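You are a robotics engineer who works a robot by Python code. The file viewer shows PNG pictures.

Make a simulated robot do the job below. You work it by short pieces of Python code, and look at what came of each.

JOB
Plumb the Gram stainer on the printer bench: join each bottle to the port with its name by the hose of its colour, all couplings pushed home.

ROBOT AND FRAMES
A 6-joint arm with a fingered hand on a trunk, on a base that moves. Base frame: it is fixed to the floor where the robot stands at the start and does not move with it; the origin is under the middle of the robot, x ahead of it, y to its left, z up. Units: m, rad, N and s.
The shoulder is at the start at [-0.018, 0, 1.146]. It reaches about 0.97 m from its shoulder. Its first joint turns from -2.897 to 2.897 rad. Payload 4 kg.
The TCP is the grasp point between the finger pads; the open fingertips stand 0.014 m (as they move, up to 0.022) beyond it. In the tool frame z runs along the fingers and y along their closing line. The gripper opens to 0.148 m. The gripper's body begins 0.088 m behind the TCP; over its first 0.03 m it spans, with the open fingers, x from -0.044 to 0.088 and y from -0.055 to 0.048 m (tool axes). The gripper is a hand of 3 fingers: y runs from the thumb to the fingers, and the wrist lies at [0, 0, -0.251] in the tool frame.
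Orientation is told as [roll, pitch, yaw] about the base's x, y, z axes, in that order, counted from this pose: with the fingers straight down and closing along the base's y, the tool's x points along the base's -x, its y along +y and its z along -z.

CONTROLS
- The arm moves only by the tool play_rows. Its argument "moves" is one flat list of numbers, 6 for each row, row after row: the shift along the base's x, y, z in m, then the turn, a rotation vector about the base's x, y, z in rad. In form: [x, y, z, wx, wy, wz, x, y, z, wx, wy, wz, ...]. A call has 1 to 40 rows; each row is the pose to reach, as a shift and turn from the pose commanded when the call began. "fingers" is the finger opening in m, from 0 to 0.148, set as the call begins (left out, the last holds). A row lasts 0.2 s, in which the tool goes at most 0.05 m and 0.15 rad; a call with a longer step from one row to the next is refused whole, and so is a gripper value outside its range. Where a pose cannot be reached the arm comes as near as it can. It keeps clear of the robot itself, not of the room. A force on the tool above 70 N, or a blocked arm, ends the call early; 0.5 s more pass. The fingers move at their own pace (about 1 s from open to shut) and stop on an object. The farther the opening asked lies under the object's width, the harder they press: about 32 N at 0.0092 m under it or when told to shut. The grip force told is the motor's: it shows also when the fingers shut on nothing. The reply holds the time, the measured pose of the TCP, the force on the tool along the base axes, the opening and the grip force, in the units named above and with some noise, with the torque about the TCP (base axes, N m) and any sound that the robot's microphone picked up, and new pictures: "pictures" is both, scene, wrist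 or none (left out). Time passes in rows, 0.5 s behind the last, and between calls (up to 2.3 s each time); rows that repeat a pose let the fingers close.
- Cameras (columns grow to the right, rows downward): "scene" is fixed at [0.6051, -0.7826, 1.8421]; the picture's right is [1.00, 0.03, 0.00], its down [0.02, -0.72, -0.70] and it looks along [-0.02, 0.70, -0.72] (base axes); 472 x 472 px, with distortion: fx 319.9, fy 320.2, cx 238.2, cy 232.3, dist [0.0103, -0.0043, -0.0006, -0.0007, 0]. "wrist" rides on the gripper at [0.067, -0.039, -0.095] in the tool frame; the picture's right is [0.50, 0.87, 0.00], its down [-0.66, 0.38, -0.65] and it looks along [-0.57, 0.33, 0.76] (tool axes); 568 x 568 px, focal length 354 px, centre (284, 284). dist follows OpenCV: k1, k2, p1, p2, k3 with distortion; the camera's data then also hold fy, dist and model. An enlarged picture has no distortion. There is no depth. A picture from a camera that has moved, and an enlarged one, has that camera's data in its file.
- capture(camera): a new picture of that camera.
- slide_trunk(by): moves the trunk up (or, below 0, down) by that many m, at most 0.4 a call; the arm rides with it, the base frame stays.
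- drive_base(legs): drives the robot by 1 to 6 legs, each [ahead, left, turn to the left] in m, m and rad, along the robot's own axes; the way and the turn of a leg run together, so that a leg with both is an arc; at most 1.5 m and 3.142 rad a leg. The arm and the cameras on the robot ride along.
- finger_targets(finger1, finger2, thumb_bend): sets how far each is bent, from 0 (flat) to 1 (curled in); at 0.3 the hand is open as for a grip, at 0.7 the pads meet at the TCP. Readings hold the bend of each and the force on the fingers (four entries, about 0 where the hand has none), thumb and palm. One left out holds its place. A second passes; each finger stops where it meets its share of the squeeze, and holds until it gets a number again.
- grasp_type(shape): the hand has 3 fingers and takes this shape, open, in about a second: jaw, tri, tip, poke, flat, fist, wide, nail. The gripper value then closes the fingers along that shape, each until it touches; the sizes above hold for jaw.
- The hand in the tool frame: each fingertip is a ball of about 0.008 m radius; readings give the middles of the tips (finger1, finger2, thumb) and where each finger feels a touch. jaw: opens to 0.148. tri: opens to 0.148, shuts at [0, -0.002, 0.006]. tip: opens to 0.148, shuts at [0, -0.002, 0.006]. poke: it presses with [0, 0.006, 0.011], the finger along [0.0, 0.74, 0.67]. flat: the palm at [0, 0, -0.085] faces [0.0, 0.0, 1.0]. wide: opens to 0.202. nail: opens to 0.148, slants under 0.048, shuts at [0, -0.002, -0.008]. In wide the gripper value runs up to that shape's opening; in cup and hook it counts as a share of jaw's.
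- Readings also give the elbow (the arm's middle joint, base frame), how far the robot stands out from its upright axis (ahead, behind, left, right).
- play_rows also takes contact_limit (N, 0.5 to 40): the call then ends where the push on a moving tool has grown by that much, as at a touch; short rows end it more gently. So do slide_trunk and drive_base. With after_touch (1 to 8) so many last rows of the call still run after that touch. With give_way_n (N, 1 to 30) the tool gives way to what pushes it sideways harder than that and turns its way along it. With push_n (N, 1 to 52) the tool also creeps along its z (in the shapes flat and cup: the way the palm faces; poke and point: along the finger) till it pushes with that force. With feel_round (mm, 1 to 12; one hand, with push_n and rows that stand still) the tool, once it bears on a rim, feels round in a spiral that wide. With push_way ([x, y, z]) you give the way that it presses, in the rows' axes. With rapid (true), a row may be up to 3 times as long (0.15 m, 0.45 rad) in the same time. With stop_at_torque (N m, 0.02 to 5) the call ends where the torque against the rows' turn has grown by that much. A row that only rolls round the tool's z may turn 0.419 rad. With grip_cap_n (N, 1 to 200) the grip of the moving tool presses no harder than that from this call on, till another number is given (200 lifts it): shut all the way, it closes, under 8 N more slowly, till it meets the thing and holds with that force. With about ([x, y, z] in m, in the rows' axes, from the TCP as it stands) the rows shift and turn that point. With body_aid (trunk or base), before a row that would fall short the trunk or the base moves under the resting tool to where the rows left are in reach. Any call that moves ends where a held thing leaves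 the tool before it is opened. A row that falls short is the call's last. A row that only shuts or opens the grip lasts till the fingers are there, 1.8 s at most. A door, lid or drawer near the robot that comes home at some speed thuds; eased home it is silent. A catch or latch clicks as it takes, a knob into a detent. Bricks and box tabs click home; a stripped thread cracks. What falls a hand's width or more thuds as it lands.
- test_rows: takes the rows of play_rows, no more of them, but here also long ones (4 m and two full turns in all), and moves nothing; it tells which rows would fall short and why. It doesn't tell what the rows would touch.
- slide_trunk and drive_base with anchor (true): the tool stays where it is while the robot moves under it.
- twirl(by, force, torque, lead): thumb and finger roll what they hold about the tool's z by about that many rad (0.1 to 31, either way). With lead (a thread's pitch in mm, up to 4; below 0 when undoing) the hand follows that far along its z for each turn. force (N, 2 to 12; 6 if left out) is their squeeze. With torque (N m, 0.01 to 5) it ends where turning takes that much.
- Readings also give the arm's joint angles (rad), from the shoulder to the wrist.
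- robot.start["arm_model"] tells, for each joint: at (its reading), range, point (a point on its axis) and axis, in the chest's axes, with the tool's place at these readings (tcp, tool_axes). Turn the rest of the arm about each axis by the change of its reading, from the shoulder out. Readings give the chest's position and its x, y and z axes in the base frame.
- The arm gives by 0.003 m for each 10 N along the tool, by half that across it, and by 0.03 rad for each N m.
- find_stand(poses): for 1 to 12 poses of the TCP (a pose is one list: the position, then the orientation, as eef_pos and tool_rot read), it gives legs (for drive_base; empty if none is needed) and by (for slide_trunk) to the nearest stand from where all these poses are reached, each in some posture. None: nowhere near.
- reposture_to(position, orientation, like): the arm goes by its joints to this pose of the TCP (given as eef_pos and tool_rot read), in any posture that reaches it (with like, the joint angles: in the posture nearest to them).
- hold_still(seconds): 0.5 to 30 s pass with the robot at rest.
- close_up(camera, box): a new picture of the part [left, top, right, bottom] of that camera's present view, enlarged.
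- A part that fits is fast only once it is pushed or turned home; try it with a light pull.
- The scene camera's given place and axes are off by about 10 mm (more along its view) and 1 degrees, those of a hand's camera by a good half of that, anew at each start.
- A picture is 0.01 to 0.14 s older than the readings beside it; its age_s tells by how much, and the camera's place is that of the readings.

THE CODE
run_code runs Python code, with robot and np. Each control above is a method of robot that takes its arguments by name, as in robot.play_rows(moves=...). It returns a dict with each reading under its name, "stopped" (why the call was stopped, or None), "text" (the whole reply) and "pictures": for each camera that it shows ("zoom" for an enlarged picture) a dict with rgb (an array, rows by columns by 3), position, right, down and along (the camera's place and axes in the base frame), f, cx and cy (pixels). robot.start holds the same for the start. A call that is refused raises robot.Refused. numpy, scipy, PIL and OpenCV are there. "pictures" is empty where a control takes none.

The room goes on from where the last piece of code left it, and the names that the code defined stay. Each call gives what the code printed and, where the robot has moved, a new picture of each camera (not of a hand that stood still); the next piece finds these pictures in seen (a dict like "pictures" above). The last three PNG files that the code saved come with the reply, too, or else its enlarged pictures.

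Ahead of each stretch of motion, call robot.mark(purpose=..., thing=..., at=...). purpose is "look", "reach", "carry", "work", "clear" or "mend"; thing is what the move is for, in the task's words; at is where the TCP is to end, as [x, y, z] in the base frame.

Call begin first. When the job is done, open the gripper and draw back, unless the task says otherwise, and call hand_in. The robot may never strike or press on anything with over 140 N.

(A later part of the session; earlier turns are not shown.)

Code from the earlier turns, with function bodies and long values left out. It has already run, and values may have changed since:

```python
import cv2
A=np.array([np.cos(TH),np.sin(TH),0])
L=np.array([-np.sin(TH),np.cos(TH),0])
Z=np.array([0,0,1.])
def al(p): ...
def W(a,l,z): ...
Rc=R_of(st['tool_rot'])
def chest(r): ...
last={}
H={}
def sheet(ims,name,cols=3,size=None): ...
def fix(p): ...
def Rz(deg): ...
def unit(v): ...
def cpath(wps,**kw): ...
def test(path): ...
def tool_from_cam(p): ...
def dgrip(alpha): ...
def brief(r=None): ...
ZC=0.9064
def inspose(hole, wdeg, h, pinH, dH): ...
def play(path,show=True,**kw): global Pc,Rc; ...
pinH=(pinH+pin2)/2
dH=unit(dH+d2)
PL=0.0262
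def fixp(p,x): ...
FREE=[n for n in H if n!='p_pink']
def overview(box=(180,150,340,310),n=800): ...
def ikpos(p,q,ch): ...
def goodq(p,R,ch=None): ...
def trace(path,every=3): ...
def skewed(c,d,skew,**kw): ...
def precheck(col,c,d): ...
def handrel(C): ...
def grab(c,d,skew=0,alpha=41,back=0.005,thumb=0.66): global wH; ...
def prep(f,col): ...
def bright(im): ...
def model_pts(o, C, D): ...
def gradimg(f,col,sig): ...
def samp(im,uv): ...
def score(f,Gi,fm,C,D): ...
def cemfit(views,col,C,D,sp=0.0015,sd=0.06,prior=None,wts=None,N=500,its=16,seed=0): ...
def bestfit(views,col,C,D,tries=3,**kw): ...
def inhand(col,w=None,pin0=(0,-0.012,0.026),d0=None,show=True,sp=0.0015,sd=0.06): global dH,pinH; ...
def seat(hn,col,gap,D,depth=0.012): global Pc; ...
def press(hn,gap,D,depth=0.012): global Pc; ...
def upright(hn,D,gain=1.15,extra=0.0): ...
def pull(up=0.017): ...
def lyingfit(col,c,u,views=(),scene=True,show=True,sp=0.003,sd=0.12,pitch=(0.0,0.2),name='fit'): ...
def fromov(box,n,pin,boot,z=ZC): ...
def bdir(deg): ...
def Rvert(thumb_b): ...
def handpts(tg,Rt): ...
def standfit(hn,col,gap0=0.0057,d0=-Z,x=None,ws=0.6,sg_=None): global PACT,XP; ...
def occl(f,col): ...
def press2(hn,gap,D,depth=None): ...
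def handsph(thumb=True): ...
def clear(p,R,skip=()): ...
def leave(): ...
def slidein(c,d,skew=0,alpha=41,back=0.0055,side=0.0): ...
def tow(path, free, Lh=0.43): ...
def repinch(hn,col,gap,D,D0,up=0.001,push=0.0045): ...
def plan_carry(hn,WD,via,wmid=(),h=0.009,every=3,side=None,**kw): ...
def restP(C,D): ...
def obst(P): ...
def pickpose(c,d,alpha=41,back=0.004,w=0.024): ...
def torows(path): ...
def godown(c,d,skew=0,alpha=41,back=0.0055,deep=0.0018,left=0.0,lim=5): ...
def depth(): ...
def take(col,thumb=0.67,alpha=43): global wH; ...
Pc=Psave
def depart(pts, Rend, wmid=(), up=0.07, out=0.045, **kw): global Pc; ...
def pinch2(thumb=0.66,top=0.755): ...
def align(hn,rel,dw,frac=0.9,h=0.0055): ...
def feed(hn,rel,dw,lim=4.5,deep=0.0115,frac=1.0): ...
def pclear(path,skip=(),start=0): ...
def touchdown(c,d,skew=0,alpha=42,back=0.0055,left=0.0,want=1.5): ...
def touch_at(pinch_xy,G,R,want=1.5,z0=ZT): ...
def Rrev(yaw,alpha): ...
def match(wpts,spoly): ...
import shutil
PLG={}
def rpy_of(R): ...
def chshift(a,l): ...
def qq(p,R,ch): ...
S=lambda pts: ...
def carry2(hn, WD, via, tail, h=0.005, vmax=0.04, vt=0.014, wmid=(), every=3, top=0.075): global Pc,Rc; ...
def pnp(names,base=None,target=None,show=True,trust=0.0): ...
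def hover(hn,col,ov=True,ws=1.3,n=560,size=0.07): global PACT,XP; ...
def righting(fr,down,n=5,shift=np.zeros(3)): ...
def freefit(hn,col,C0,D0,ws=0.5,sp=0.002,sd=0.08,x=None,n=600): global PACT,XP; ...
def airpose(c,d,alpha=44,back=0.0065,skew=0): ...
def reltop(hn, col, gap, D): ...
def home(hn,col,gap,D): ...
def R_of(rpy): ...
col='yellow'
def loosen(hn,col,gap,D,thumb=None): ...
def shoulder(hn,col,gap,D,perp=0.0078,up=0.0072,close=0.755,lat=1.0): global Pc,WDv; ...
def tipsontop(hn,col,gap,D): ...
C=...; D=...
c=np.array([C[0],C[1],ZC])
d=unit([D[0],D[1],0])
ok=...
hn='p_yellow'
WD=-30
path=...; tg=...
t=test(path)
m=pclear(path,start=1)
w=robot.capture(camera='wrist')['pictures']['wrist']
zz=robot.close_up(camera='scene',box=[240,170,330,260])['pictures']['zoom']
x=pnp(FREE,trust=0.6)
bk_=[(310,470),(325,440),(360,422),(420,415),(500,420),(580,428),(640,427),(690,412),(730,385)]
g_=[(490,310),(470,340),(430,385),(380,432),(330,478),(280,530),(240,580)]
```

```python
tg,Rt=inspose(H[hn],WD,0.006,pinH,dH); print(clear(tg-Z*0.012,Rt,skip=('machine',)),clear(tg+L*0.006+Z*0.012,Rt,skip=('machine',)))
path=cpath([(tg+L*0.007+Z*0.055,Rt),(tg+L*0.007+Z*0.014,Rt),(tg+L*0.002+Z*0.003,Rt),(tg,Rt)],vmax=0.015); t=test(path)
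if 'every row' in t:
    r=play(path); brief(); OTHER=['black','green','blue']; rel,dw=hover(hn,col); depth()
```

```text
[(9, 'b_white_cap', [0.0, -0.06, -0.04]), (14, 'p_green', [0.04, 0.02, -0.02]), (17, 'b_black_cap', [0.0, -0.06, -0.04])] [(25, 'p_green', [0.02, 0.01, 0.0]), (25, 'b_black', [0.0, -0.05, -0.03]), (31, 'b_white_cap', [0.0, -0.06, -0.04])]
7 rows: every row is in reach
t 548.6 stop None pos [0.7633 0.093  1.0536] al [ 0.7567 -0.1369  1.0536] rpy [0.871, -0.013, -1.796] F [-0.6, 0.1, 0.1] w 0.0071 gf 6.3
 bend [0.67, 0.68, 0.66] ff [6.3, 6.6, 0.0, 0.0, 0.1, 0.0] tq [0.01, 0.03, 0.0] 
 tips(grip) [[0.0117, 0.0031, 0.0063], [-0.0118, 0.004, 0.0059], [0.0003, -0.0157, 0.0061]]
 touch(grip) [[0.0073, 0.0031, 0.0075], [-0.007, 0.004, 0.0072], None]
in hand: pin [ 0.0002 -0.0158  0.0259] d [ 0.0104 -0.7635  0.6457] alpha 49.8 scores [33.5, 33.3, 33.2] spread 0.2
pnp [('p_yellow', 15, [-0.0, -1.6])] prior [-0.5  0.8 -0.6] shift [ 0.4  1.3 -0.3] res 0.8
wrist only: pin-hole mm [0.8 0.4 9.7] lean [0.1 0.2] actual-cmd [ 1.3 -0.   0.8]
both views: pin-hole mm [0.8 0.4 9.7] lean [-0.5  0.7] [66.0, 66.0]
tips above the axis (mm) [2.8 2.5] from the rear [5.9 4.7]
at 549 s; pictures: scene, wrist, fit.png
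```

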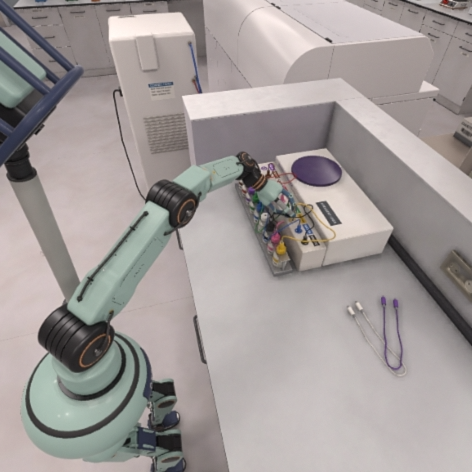

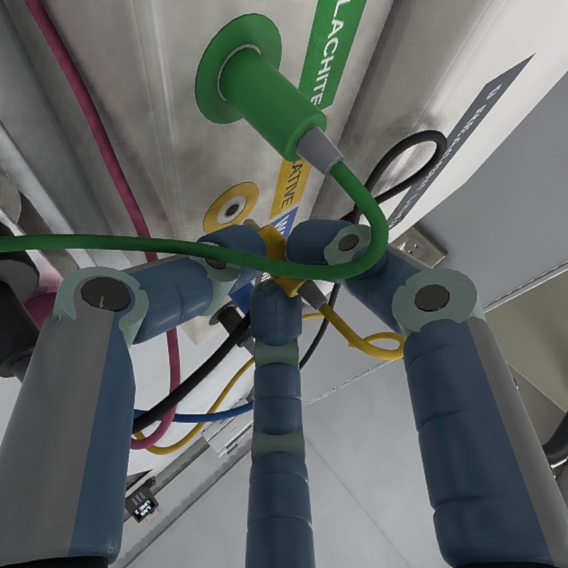

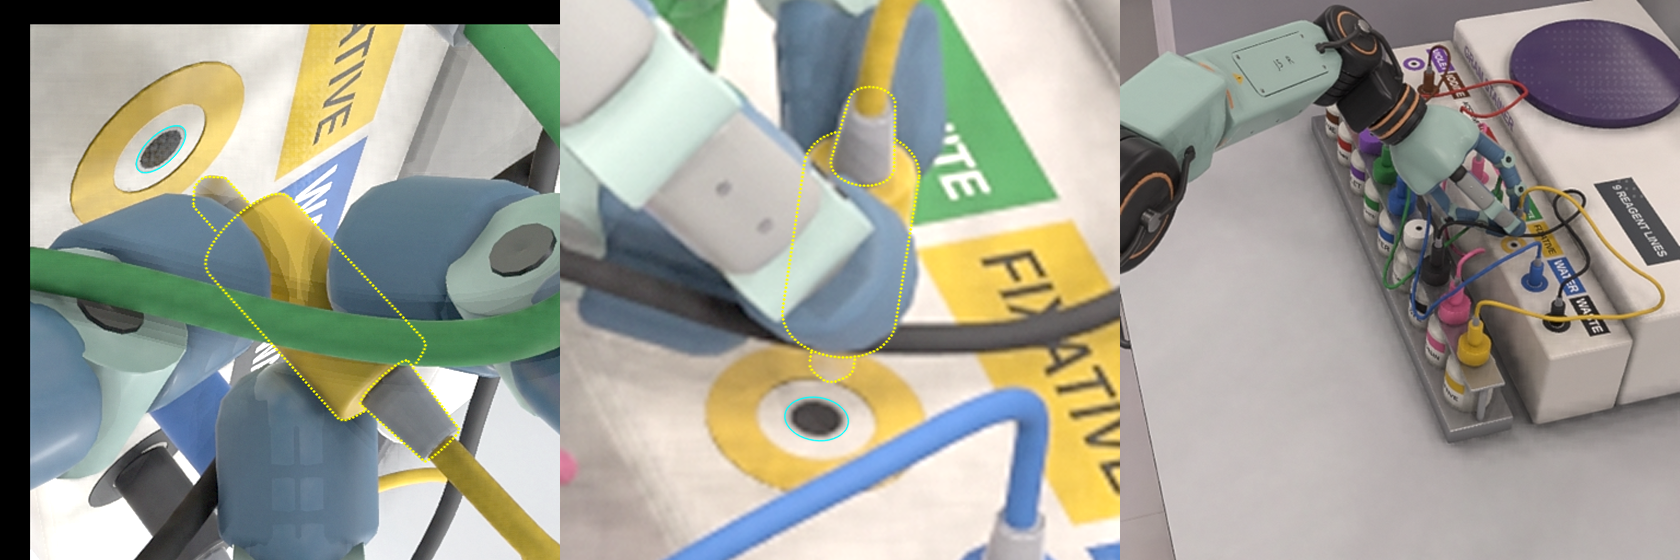

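```python
robot.mark(purpose='work',thing='yellow plug into the fixative port',at=(Pc-Z*0.012).tolist())
base=feed(hn,rel*np.array([0.9,0.9,1]),dw,frac=0.5,lim=5.6); brief(); gap,D=standfit(hn,col)
```

```text
fed: ball centre 0.4 mm below the mouth F [0.6, -0.5, 1.4] ff [6.7, 6.5, 0.0, 0.0, 0.0, 0.0] stop stopped in row 10: the force on the tool changed b None
 bend [0.67, 0.67, 0.66] ff [6.7, 6.5, 0.0, 0.0, 0.0, 0.0] tq [0.01, 0.0, -0.05] 
 tips(grip) [[0.0118, 0.0053, 0.0054], [-0.0132, 0.0055, 0.0058], [0.0003, -0.0157, 0.0061]]
 touch(grip) [[0.0057, 0.0044, 0.007], [-0.0071, 0.0058, 0.0066], None]
  ["stopped in row 10: the force on the tool changed by as much as was asked; the commanded pose now lies on the row's line, as far along as the tool got"]
pnp [] prior [0. 0. 0.] shift [0. 0. 0.] res 0.0
gap 5.8 mm lean deg (x,y) [ 1.6 -1.5] axis off [-0.1 -0.4 -0. ] scores [48.6, 48.6] actual-cmd [-0.3  0.2 -1. ]
at 551 s; pictures: scene, wrist, fit.png
```

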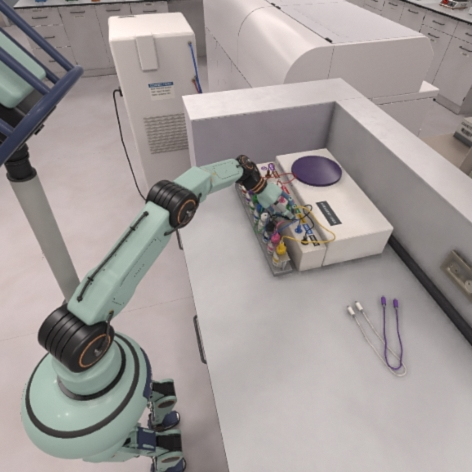

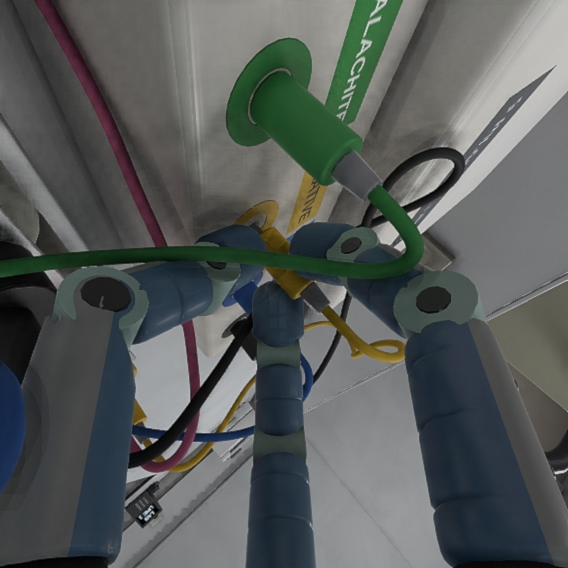

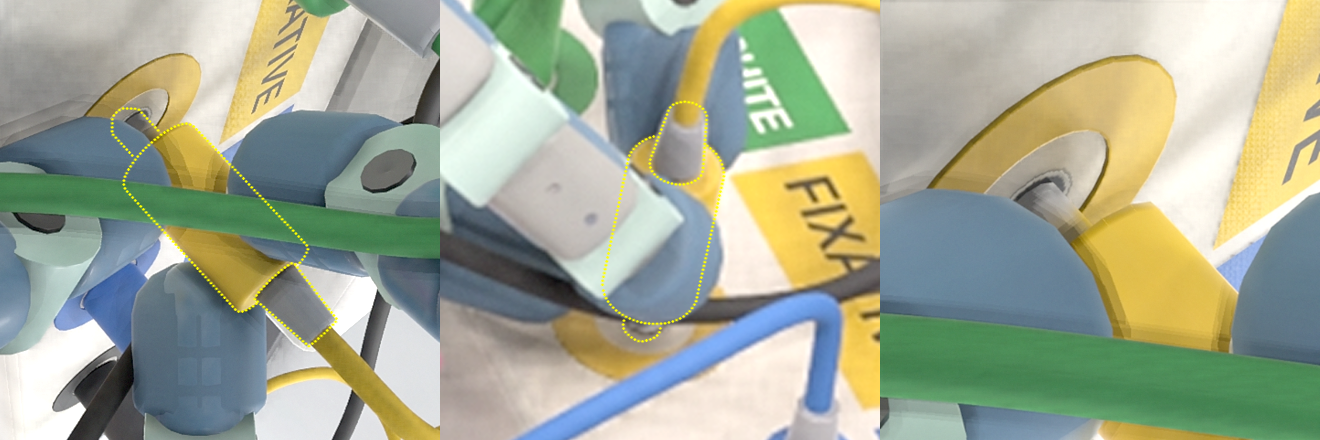

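```python
wd=unit(np.cross(Z,Rc[:,0])); wd=wd*np.sign(wd@-Rc[:,2]); P0=Pc.copy()
r=play([(P0-Z*h+wd*0.2*h,Rc) for h in (0.0015,0.003,0.0045,0.0058,0.007)],contact_limit=6.2,show=False); print(np.round((Pc-P0)*1000,1),r['force'],r['stopped']); brief()
gap,D=standfit(hn,col,0.005,D)
```

```text
[-1.  -0.2 -3.8] [0.2, -0.8, 3.6] stopped in row 5: the force on the tool changed by as much as was asked; the commanded pose now lies on the row's line, as far along as the tool got
 bend [0.67, 0.66, 0.66] ff [6.4, 6.8, 0.0, 0.0, 0.0, 0.0] tq [0.0, 0.0, -0.04] 
 tips(grip) [[0.0127, 0.0062, 0.0066], [-0.0127, 0.0066, 0.0075], [0.0003, -0.0157, 0.0061]]
 touch(grip) [[0.0062, 0.0061, 0.0068], [-0.0063, 0.0067, 0.007], None]
  ["stopped in row 5: the force on the tool changed by as much as was asked; the commanded pose now lies on the row's line, as far along as the tool got"]
pnp [] prior [-0.  0. -0.] shift [-0.  0. -0.] res 0.0
gap 4.5 mm lean deg (x,y) [ 0.9 -2.1] axis off [ 0.1 -0.  -0. ] scores [49.2, 49.2] actual-cmd [0.3 0.6 0.5]
at 553 s; pictures: scene, wrist, fit.png
```

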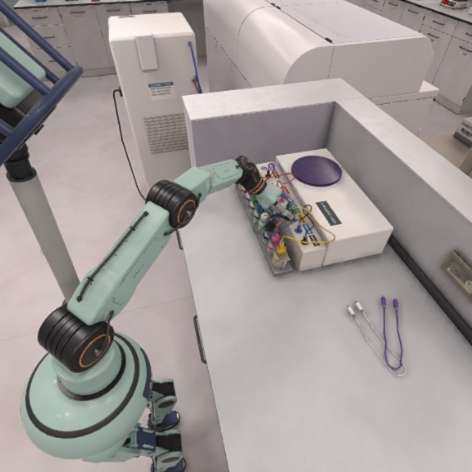

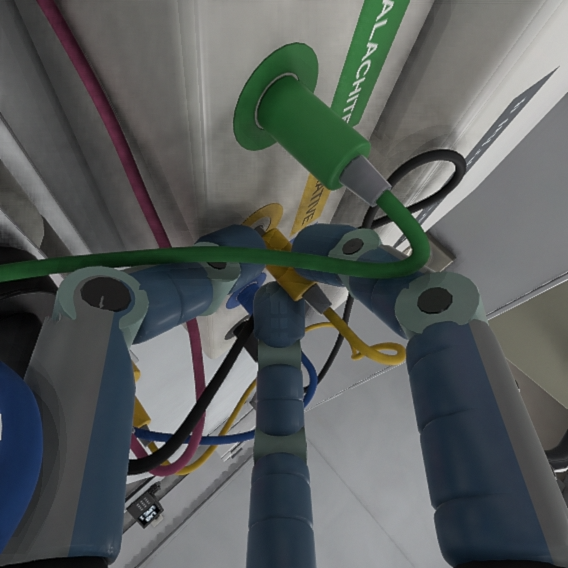

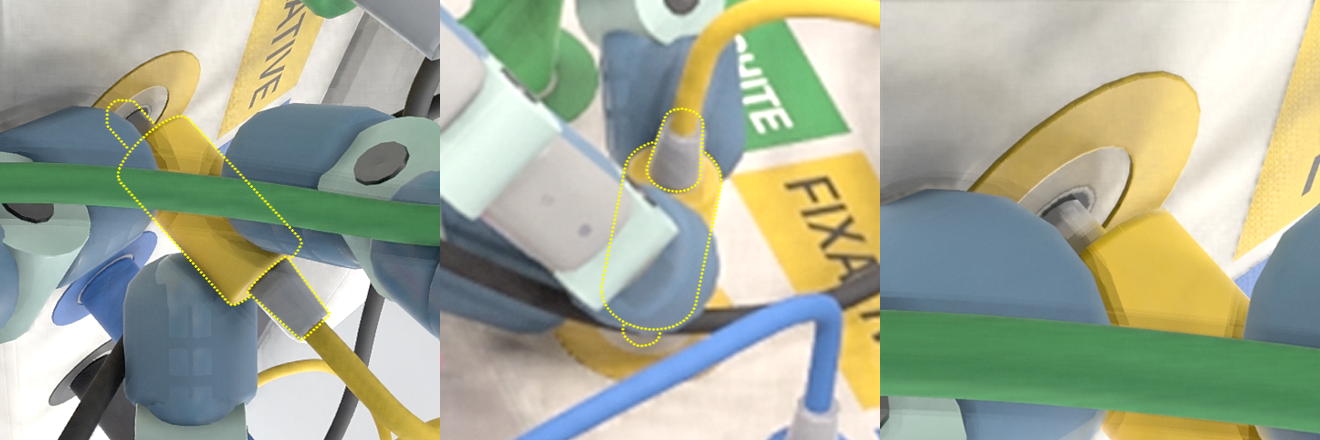

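```python
good,gap,D=loosen(hn,col,gap,D); print(good); shutil.copy('fit.png','lo.png')
if good and np.linalg.norm(D[:2])<0.14: ok,gap,D=home(hn,col,gap,D)
```

```text
loose: F [-0.7, -0.5, 0.8] ff [0.0, 0.1, 0.0, 0.0, 0.1, 0.1]
pnp [] prior [ 0. -0.  0.] shift [ 0. -0.  0.] res 0.0
gap 3.6 mm lean deg (x,y) [ 2.3 -2.9] axis off [-0.3 -0.   0. ] scores [53.5, 53.5] actual-cmd [-0.1  1.  -1.6]
True
top seen off by [-0.7  0.2  0.1] lean [ 1.5 -2.5] [35.1, 35.1]
move [-3.6  1.1 14.3]
on the shoulder: F [0.6, 0.0, 2.4] ff [5.4, 5.1] [[0.0107, 0.0034, 0.0042], [-0.0094, 0.003, 0.0034]]
pnp [] prior [0. 0. 0.] shift [0. 0. 0.] res 0.0
gap 3.6 mm lean deg (x,y) [-2.2  0.6] axis off [-0.7 -1.2 -0. ] scores [34.1, 34.1] actual-cmd [-0.8 -1.  -0.5]
OFF [-0.0007  0.0005  0.0081]
pressed: F [-0.8, 0.1, 14.0] ff [10.1, 9.2] heard snap None
True
pull: F [0.1, 0.6, -3.9] ff [3.8, 3.4] None
at 559 s; pictures: scene, wrist, lo.png, fit.png, home.png
```

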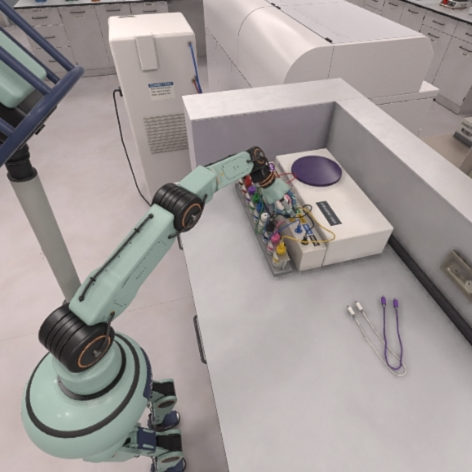

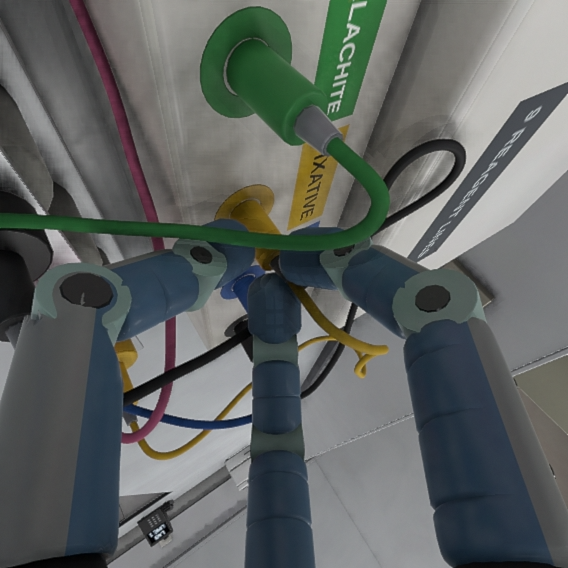

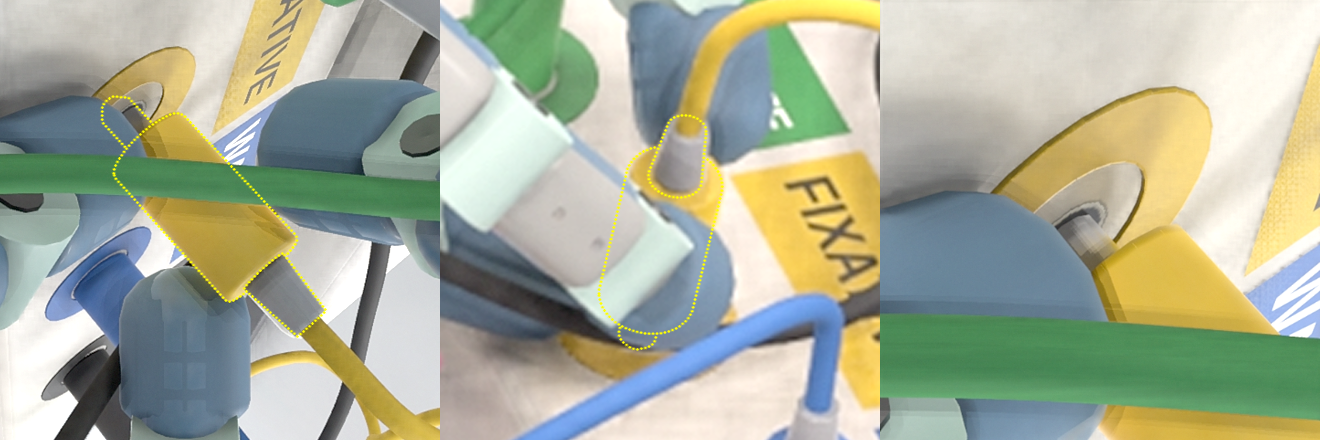

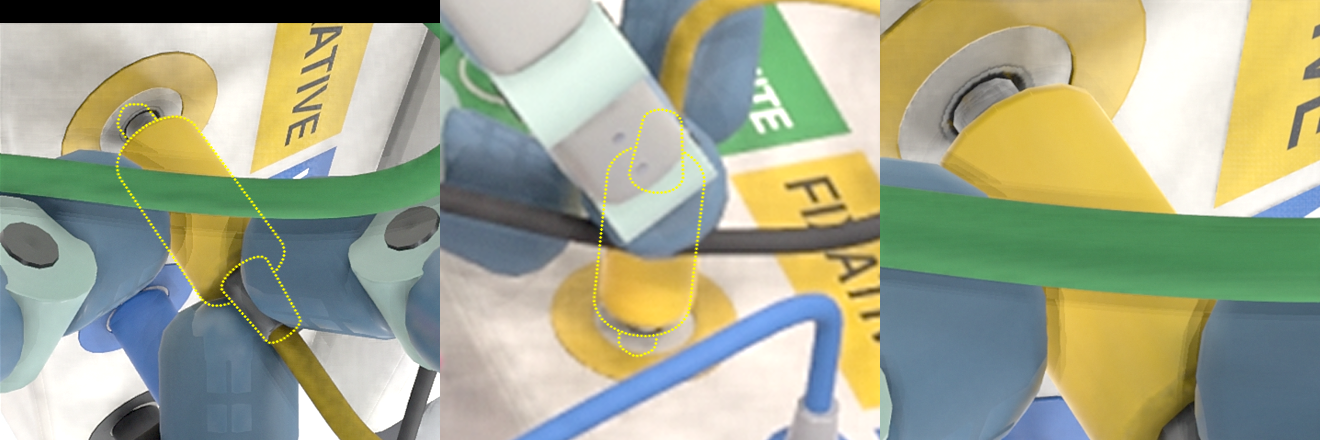

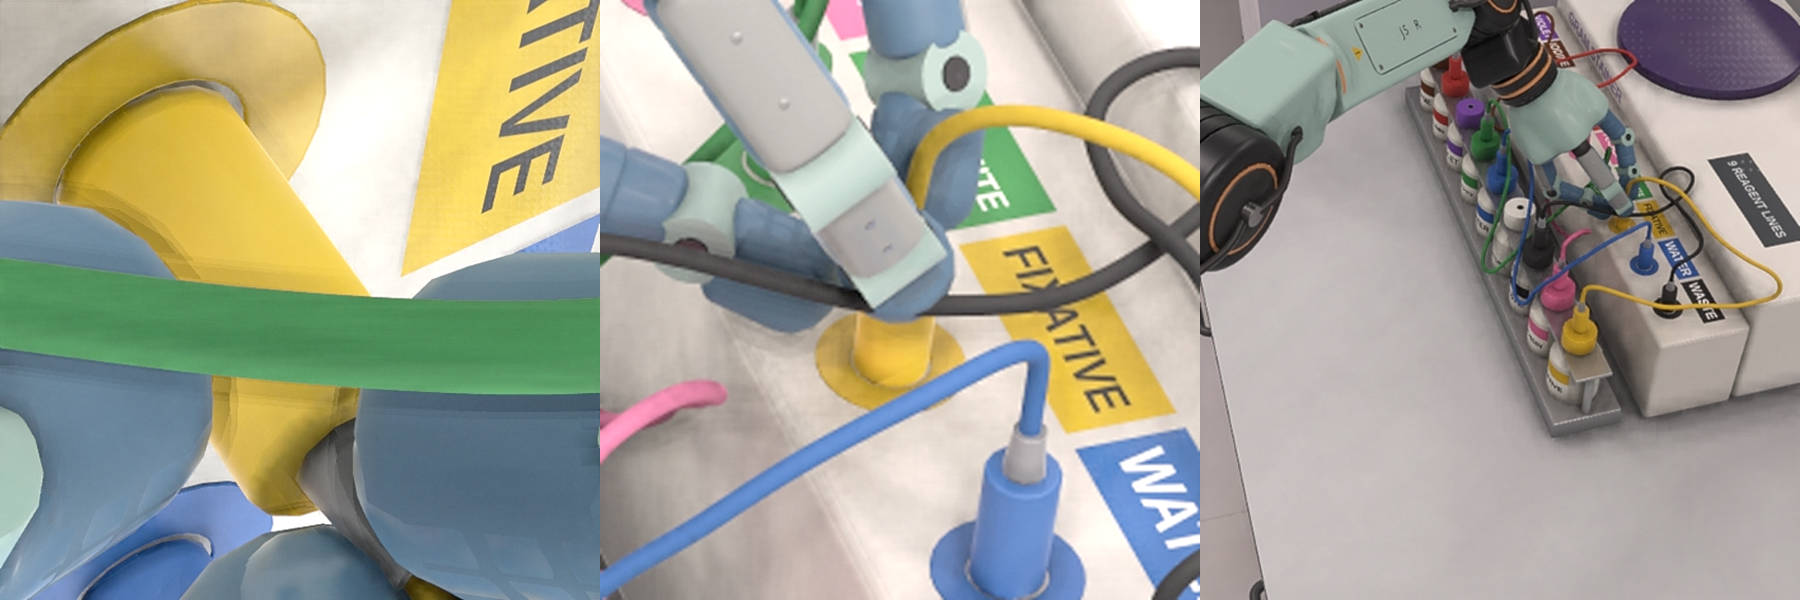

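```python
c,d=PLG['w1']; c,d=lyingfit('white',c,d,show=False,pitch=(0,0.05)); d=unit([d[0],d[1],0])
for sk in (-18,-21,-24,-27):
    tg,Rt=skewed(c,d,sk,alpha=42,back=0.007); print(sk,qq(tg,Rt,chest(last)),qq(tg-Z*0.003,Rt,chest(last)) is not None)
pin0,d0=np.array([0,-0.0145,0.026]),dgrip(47)
for wd in (-10,-20,-30):
    tg,Rt=inspose(H['b_white'],wd,0.008,pin0,d0); print('b_white',wd,qq(tg,Rt,chest(last)),clear(tg-Z*0.011,Rt,skip=('b_white_cap','plate'))[:2])
for l_ in (-0.3,-0.22,-0.15):
    for n,wd in (('p_white',-22),('b_violet',-28),('p_violet',-22)):
        tg,Rt=inspose(H[n],wd,0.008,pin0,d0); print(l_,n,qq(tg,Rt,chshift(0.095,l_)),clear(tg-Z*0.011,Rt,skip=('machine',n+'_cap','plate'))[:2])
sheet([overview((320,270,430,400),800)],'fit',1)
```

```text
white c [ 0.9492 -0.2182  0.9064] al [ 0.8422 -0.4891  0.9064] yaw 108.5 pitch 0.4 scores [53.4, 53.3, 53.3] spread 0.0
-18 None False
-21 [0.25, 1.4, 0.29, 0.89, 1.35, 1.46] True
-24 [0.24, 1.28, 0.55, 0.93, 1.23, 1.38] True
-27 [0.24, 1.22, 0.68, 0.96, 1.15, 1.35] True
b_white -10 [-0.84, 0.74, 1.34, -1.14, 0.83, 1.75] [(12, 'b_blue', [0.03, 0.02, -0.01]), (13, 'b_black', [-0.03, 0.02, -0.01])]
b_white -20 [-0.87, 0.83, 1.18, -1.06, 1.01, 1.78] [(14, 'b_blue', [0.03, 0.02, -0.01]), (17, 'b_black', [-0.03, 0.02, -0.01])]
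b_white -30 [-0.88, 0.94, 0.97, -0.98, 1.21, 1.79] [(17, 'b_blue', [0.03, 0.02, -0.01]), (21, 'b_black', [-0.03, 0.02, -0.0])]
-0.3 p_white [-0.75, 0.97, 0.85, -0.96, 1.05, 1.54] [(14, 'b_violet_cap', [0.0, -0.06, -0.04]), (14, 'p_brown', [0.03, 0.02, -0.01])]
-0.3 b_violet [-0.86, 0.86, 1.12, -1.02, 1.12, 1.82] [(17, 'b_red', [0.03, 0.02, -0.01]), (20, 'b_green', [-0.03, 0.02, -0.01])]
-0.3 p_violet None [(10, 'b_brown', [0.0, -0.06, -0.04]), (14, 'b_brown_cap', [0.0, -0.06, -0.04])]
-0.22 p_white [-0.65, 0.78, 1.2, -1.05, 0.88, 1.65] [(14, 'b_violet_cap', [0.0, -0.06, -0.04]), (14, 'p_brown', [0.03, 0.02, -0.01])]
-0.22 b_violet [-0.77, 0.69, 1.43, -1.11, 0.98, 1.93] [(17, 'b_red', [0.03, 0.02, -0.01]), (20, 'b_green', [-0.03, 0.02, -0.01])]
-0.22 p_violet [-0.78, 1.1, 0.58, -0.91, 1.15, 1.44] [(10, 'b_brown', [0.0, -0.06, -0.04]), (14, 'b_brown_cap', [0.0, -0.06, -0.04])]
-0.15 p_white [-0.56, 0.67, 1.41, -1.14, 0.76, 1.71] [(14, 'b_violet_cap', [0.0, -0.06, -0.04]), (14, 'p_brown', [0.03, 0.02, -0.01])]
-0.15 b_violet [-0.67, 0.58, 1.64, -1.2, 0.87, 1.99] [(17, 'b_red', [0.03, 0.02, -0.01]), (20, 'b_green', [-0.03, 0.02, -0.01])]
-0.15 p_violet [-0.71, 0.88, 1.02, -1.0, 0.97, 1.59] [(10, 'b_brown', [0.0, -0.06, -0.04]), (14, 'b_brown_cap', [0.0, -0.06, -0.04])]
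at 559 s; pictures: fit.png
```

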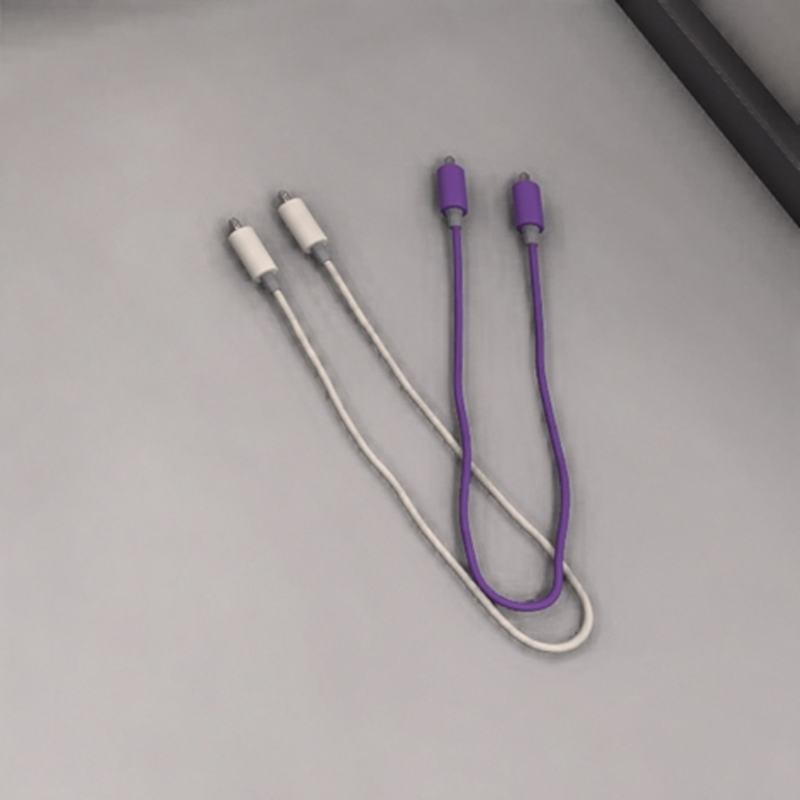

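```python
SK=-25
tg,Rt=skewed(c,d,SK,alpha=42,back=0.007); tg=tg-A*0.0012
path=depart([W(0.70,-0.25,1.2),W(0.77,-0.46,1.13),tg+Z*0.08-A*0.005,tg+Z*0.018],Rt,vmax=0.045)
trace(path,3); t=test(path); m=pclear(path,start=2)
if 'every row' in t and m>15:
    robot.mark(purpose='reach',thing='white hose plug',at=tg.tolist())
    r=play(path,fingers=0.026); brief(); OTHER=[]
    C,D=precheck('white',c,d)
```

```text
0 [ 0.749 -0.134  1.063] wr [ 0.61 -0.05  1.26] [-0.71  0.96  0.77 -0.79  1.18  1.48] 
3 [ 0.717 -0.116  1.128] wr [ 0.58 -0.04  1.33] [-0.75  0.87  0.75 -0.72  1.28  1.45] 
6 [ 0.708 -0.131  1.154] wr [ 0.62 -0.12  1.39] [-0.64  0.76  0.77 -0.35  1.26  1.44] 
9 [ 0.703 -0.19   1.18 ] wr [ 0.65 -0.23  1.42] [-0.45  0.63  0.9   0.02  1.25  1.42] 
12 [ 0.714 -0.282  1.183] wr [ 0.68 -0.37  1.41] [-0.21  0.55  1.03  0.33  1.23  1.4 ] 
15 [ 0.749 -0.395  1.149] wr [ 0.7  -0.52  1.36] [0.05 0.62 1.07 0.59 1.22 1.39] 
18 [ 0.802 -0.476  1.068] wr [ 0.73 -0.63  1.25] [0.22 0.86 0.94 0.82 1.21 1.38] 
21 [ 0.84  -0.493  0.953] wr [ 0.77 -0.66  1.12] [0.25 1.18 0.66 0.93 1.2  1.38] 
22 [ 0.842 -0.493  0.938] wr [ 0.77 -0.66  1.11] [0.25 1.22 0.63 0.93 1.2  1.38] 
23 rows: every row is in reach
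least room [((63, 'b_black', [0.0, -0.03, -0.0]), 2), ((69, 'b_black', [0.0, -0.03, 0.0]), 3), ((78, 'b_black', [0.0, -0.02, 0.01]), 4)]
t 563.7 stop None pos [ 0.9478 -0.2213  0.9382] al [ 0.84   -0.4917  0.9382] rpy [-0.841, 0.002, 3.036] F [-0.6, 1.1, -0.4] w 0.0273 gf 0.1
 bend [0.63, 0.63, 0.63] ff [0.1, 0.0, 0.0, 0.0, 0.0, 0.1] tq [-0.01, 0.02, -0.01] 
 tips(grip) [[0.018, 0.0108, 0.0063], [-0.0186, 0.0105, 0.0056], [0.0004, -0.0212, 0.0064]]
white c [ 0.9486 -0.2202  0.9073] al [ 0.8411 -0.4909  0.9073] yaw 108.1 pitch -1.0 scores [41.6, 41.5, 41.5] spread 0.0
at 564 s; pictures: scene, wrist, fit.png
```

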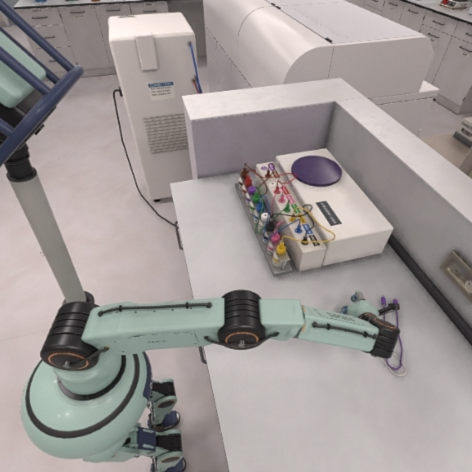

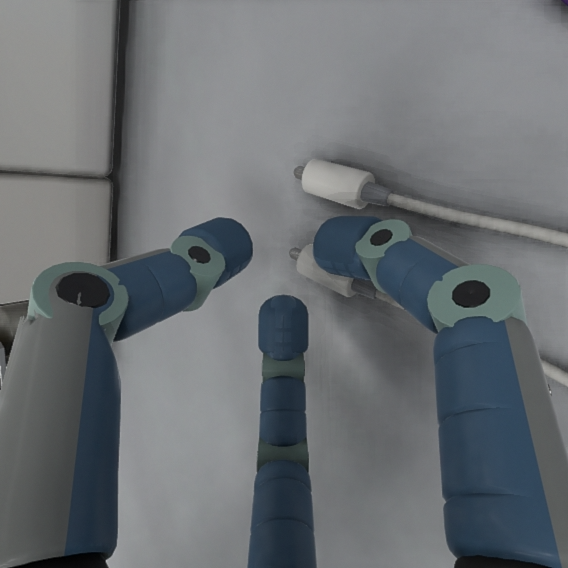

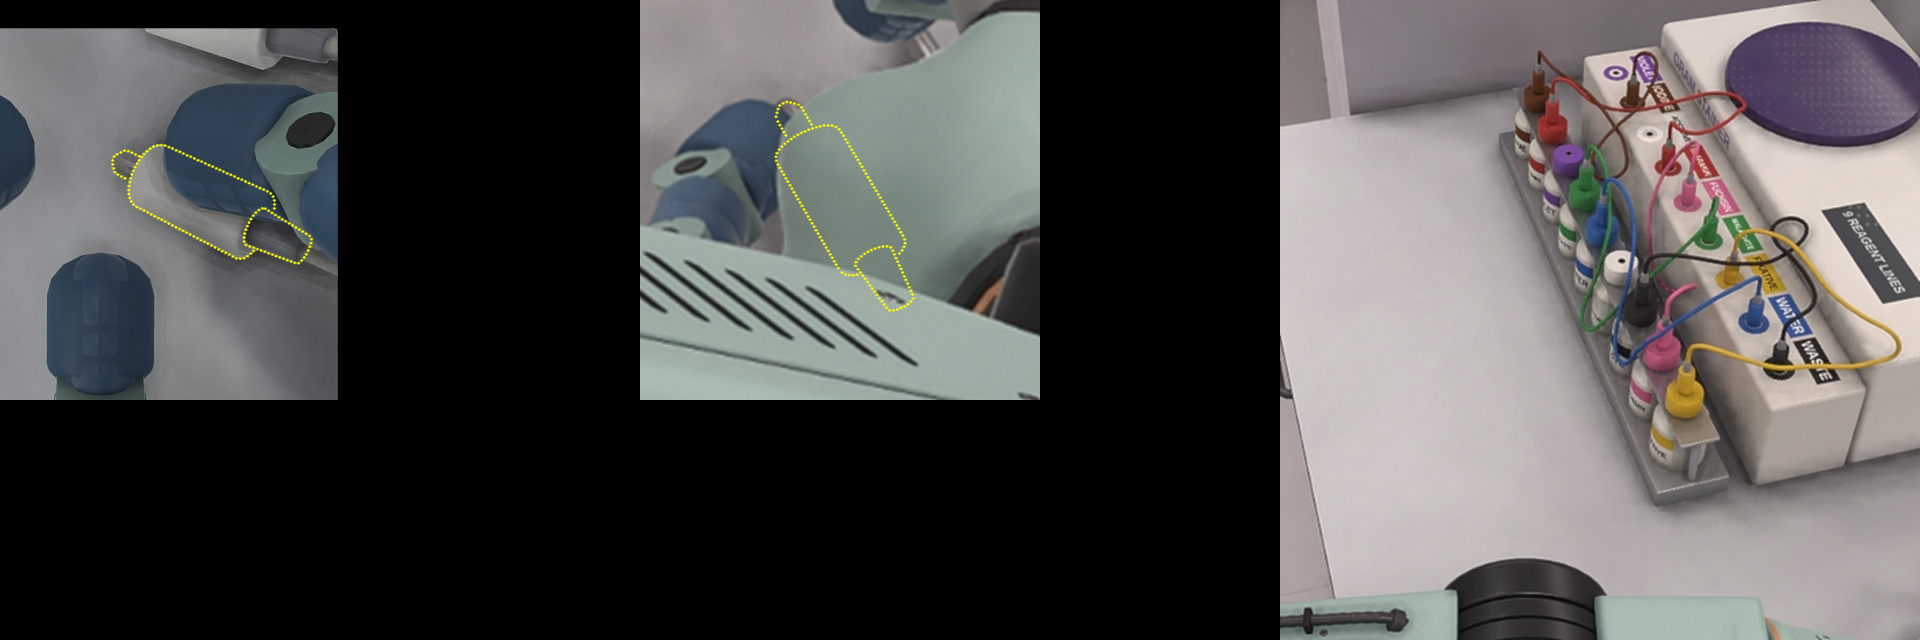

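```python
w2=robot.close_up(camera='wrist',box=[250,130,450,330])['pictures']['zoom']
C2,D2=lyingfit('white',*PLG['w2'],[w2],scene=False,show=False,pitch=(0,0.03)); off=C2-PLG['w2'][0]; print(np.round(off*1000,1),np.round((C-c)*1000,1))
cc=c+np.r_[(0.6*off+0.4*(C-c))[:2],0]
ok=touchdown(cc,d,-25,42,back=0.007,left=0.001,want=1.3); print(ok); brief()
w_=robot.close_up(camera='wrist',box=[214,170,434,390])['pictures']['zoom']
C,D=lyingfit('white',cc,d,[w_],scene=False,name='fit',pitch=(0,0.03))
```

```text
white c [ 0.9795 -0.202   0.908 ] al [ 0.8759 -0.4826  0.908 ] yaw 109.3 pitch -1.0 scores [59.0, 59.0, 59.0] spread 0.1
[ 0.  -2.1  1.7] [-0.5 -2.   0.9]
cmd-cam [ 1.5 -0.5 -1.8] cmd-eef [ 2.4 -0.8 -0.1]
down by [  1.5  -2.6 -22.2]
t 565.8 stop stopped in row 6: the force on the tool changed by as much as was asked; the commanded pose now lies on the row's line, as far along as the tool got pos [ 0.9515 -0.2254  0.9203] al [ 0.8423 -0.4967  0.9203] rpy [-0.841, 0.002, 3.034] F [-1.4, 0.0, 3.4] w 0.0264 gf 0.1
 ff [1.0, 1.9, 0.0, 0.0, 0.1, 0.0] left [ 0.2  0.7 -4.3]
True
 bend [0.63, 0.63, 0.63] ff [1.0, 1.9, 0.0, 0.0, 0.1, 0.0] tq [0.01, 0.05, 0.0] 
 tips(grip) [[0.0181, 0.0102, 0.006], [-0.0184, 0.0101, 0.0067], [0.0004, -0.0212, 0.0064]]
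 touch(grip) [[0.0191, 0.0161, 0.0108], [-0.0182, 0.0155, 0.0127], None]
  ["stopped in row 6: the force on the tool changed by as much as was asked; the commanded pose now lies on the row's line, as far along as the tool got"]
white c [ 0.9493 -0.2199  0.9062] al [ 0.8418 -0.4907  0.9062] yaw 108.8 pitch -0.2 scores [51.9, 51.7, 51.7] spread 0.2
at 566 s; pictures: scene, wrist, fit.png
```

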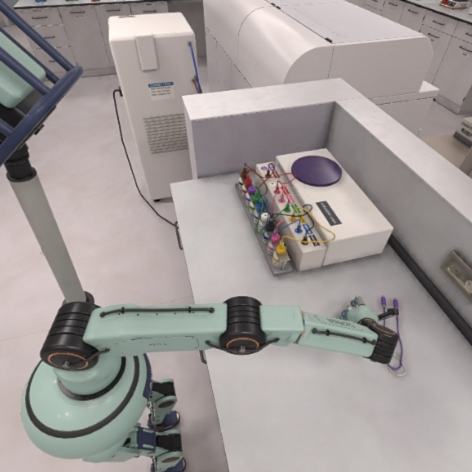

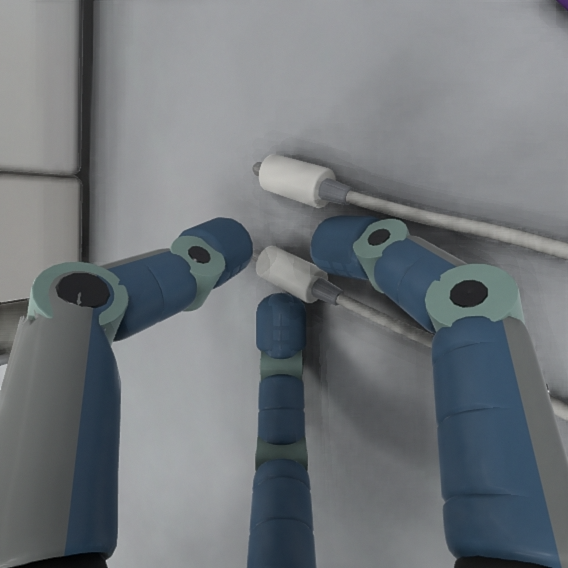

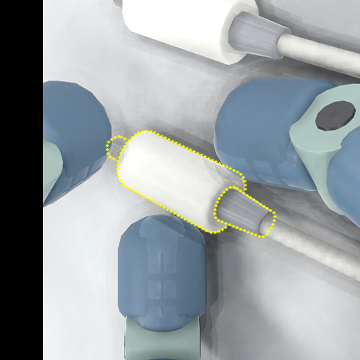

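```python
def tipsrel(C,D,w):
    Pt,Rt_=tool_from_cam(w); u=unit([D[0],D[1],0]); lf=np.cross(Z,u); rear=C-D*PL/2
    for t in last['fingertips']:
        v=Pt+Rt_@np.array(t)-rear; print('tip: from rear %.1f, left %.1f, above axis %.1f'%(v@u*1000,v@lf*1000,v[2]*1000))
    hd=unit([Rt_[0,2],Rt_[1,2],0]); print('skew %.1f'%np.degrees(np.arctan2(np.cross(u,hd)[2],u@hd)))
tipsrel(C,D,w_); sheet([bright(w_['rgb'])],'fit',1)
```

```text
tip: from rear -2.8, left -15.7, above axis 0.7
tip: from rear 13.1, left 17.2, above axis 0.2
tip: from rear 23.9, left -8.6, above axis 23.8
skew -25.1
at 566 s; pictures: fit.png
```

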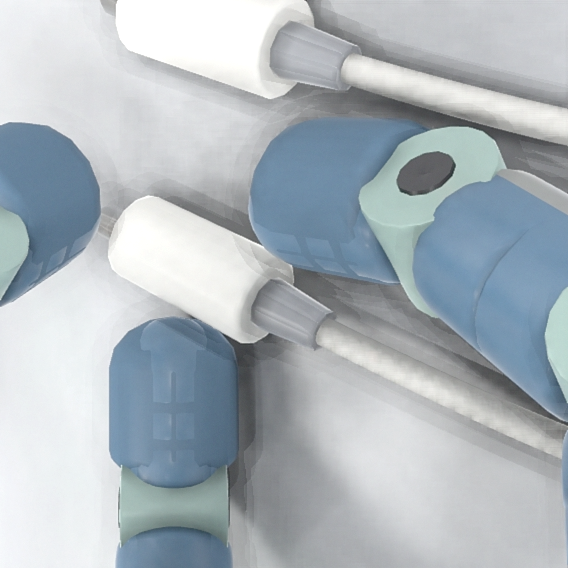

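```python
hd=unit([Rc[0,2],Rc[1,2],0]); lf=np.cross(Z,hd); P0=Pc.copy()
r=play([(P0+lf*0.0025+hd*0.0012,Rc),(P0+lf*0.005+hd*0.002,Rc)],show=False); brief()
w_=robot.close_up(camera='wrist',box=[194,190,394,390])['pictures']['zoom']
C,D=lyingfit('white',C,Rz(-8)@D,[w_],scene=False,name='fit',pitch=(0,0.05)); tipsrel(C,D,w_)
```

```text
bend [0.63, 0.64, 0.63] ff [2.4, 2.1, 0.0, 0.0, 0.0, 0.0] tq [-0.02, -0.03, -0.06] 
 tips(grip) [[0.0192, 0.0101, 0.0059], [-0.0167, 0.0114, 0.0056], [0.0004, -0.0212, 0.0064]]
 touch(grip) [[0.0161, 0.0143, 0.0155], [-0.0175, 0.0174, 0.0108], None]
white c [ 0.9474 -0.22    0.9058] al [ 0.8399 -0.4903  0.9058] yaw 109.0 pitch -0.2 scores [51.3, 51.3, 51.3] spread 0.0
tip: from rear -0.2, left -14.9, above axis 1.8
tip: from rear 14.1, left 18.1, above axis 0.8
tip: from rear 27.1, left -6.8, above axis 24.7
skew -25.5
at 567 s; pictures: scene, wrist, fit.png
```

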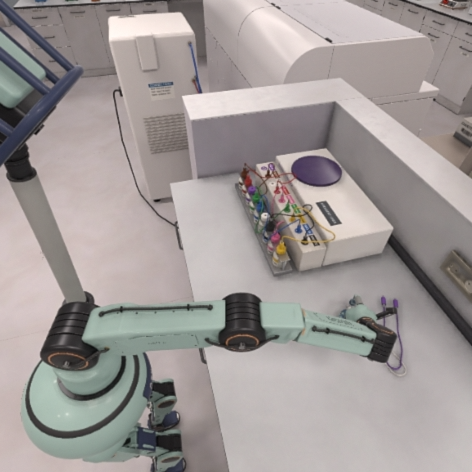

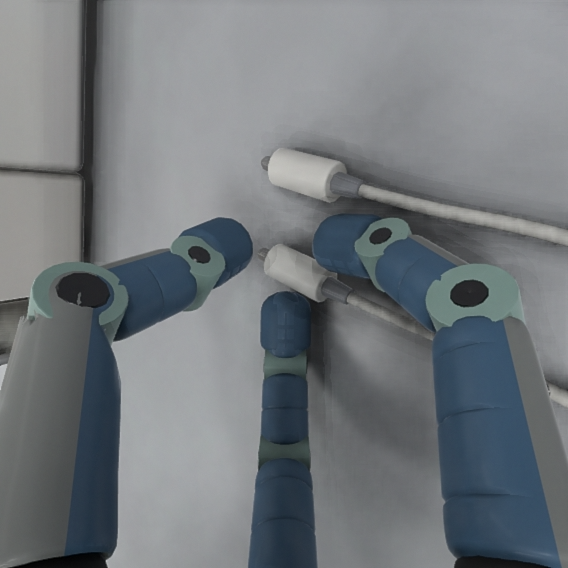

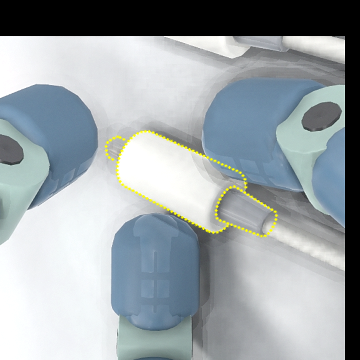

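```python
ok=pinch2(0.64); print(ok)
wH=robot.close_up(camera='wrist',box=[194,190,394,390])['pictures']['zoom']
best=None
for sx in (-0.1,-0.25,-0.4):
    d0=unit(dgrip(43)+np.array([sx,0,0])); im=inhand('white',w=wH,pin0=np.array([0,0.004,0.007])+d0*0.023,d0=d0,show=False); depth()
    sheet([im],'h%d'%int(-sx*100),1,450)
```

```text
step 1 [3.7, 0.8] [0.0166, -0.0133]
t 569.0 stop None pos [ 0.9476 -0.223   0.9182] al [ 0.8393 -0.4932  0.9182] rpy [-0.841, 0.002, 3.034] F [0.1, -0.6, 0.1] w 0.0136 gf 5.4
 bend [0.66, 0.67, 0.64] ff [5.5, 5.6, 0.1, 0.1, 0.0, 0.1] tq [0.02, 0.01, 0.0] 
 tips(grip) [[0.0137, 0.0062, 0.0062], [-0.0117, 0.0029, 0.0089], [-0.0004, -0.0195, 0.0057]]
 touch(grip) [[0.0085, 0.0071, 0.008], [-0.0066, 0.0043, 0.0083], None]
  ['mean force: [-0.23, -0.09, 0.68]']
True
in hand: pin [ 0.0012 -0.0105  0.0276] d [ 0.0026 -0.6712  0.7412] alpha 42.2 scores [52.0, 52.0, 52.0] spread 0.1
tips above the axis (mm) [2.  2.7] from the rear [ 5.9 10. ]
in hand: pin [ 0.0012 -0.0105  0.0276] d [ 0.0009 -0.6696  0.7427] alpha 42.0 scores [42.1, 42.1, 41.9] spread 0.1
tips above the axis (mm) [1.9 2.6] from the rear [ 5.9 10.1]
in hand: pin [-0.0089  0.0059  0.0305] d [-0.3499 -0.1646  0.9222] alpha 10.1 scores [30.8, 30.8, 14.6] spread 8.7
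tips above the axis (mm) [3.9 6.7] from the rear [ 2.6 14.5]
at 569 s; pictures: scene, wrist, h10.png, h25.png, h40.png
```

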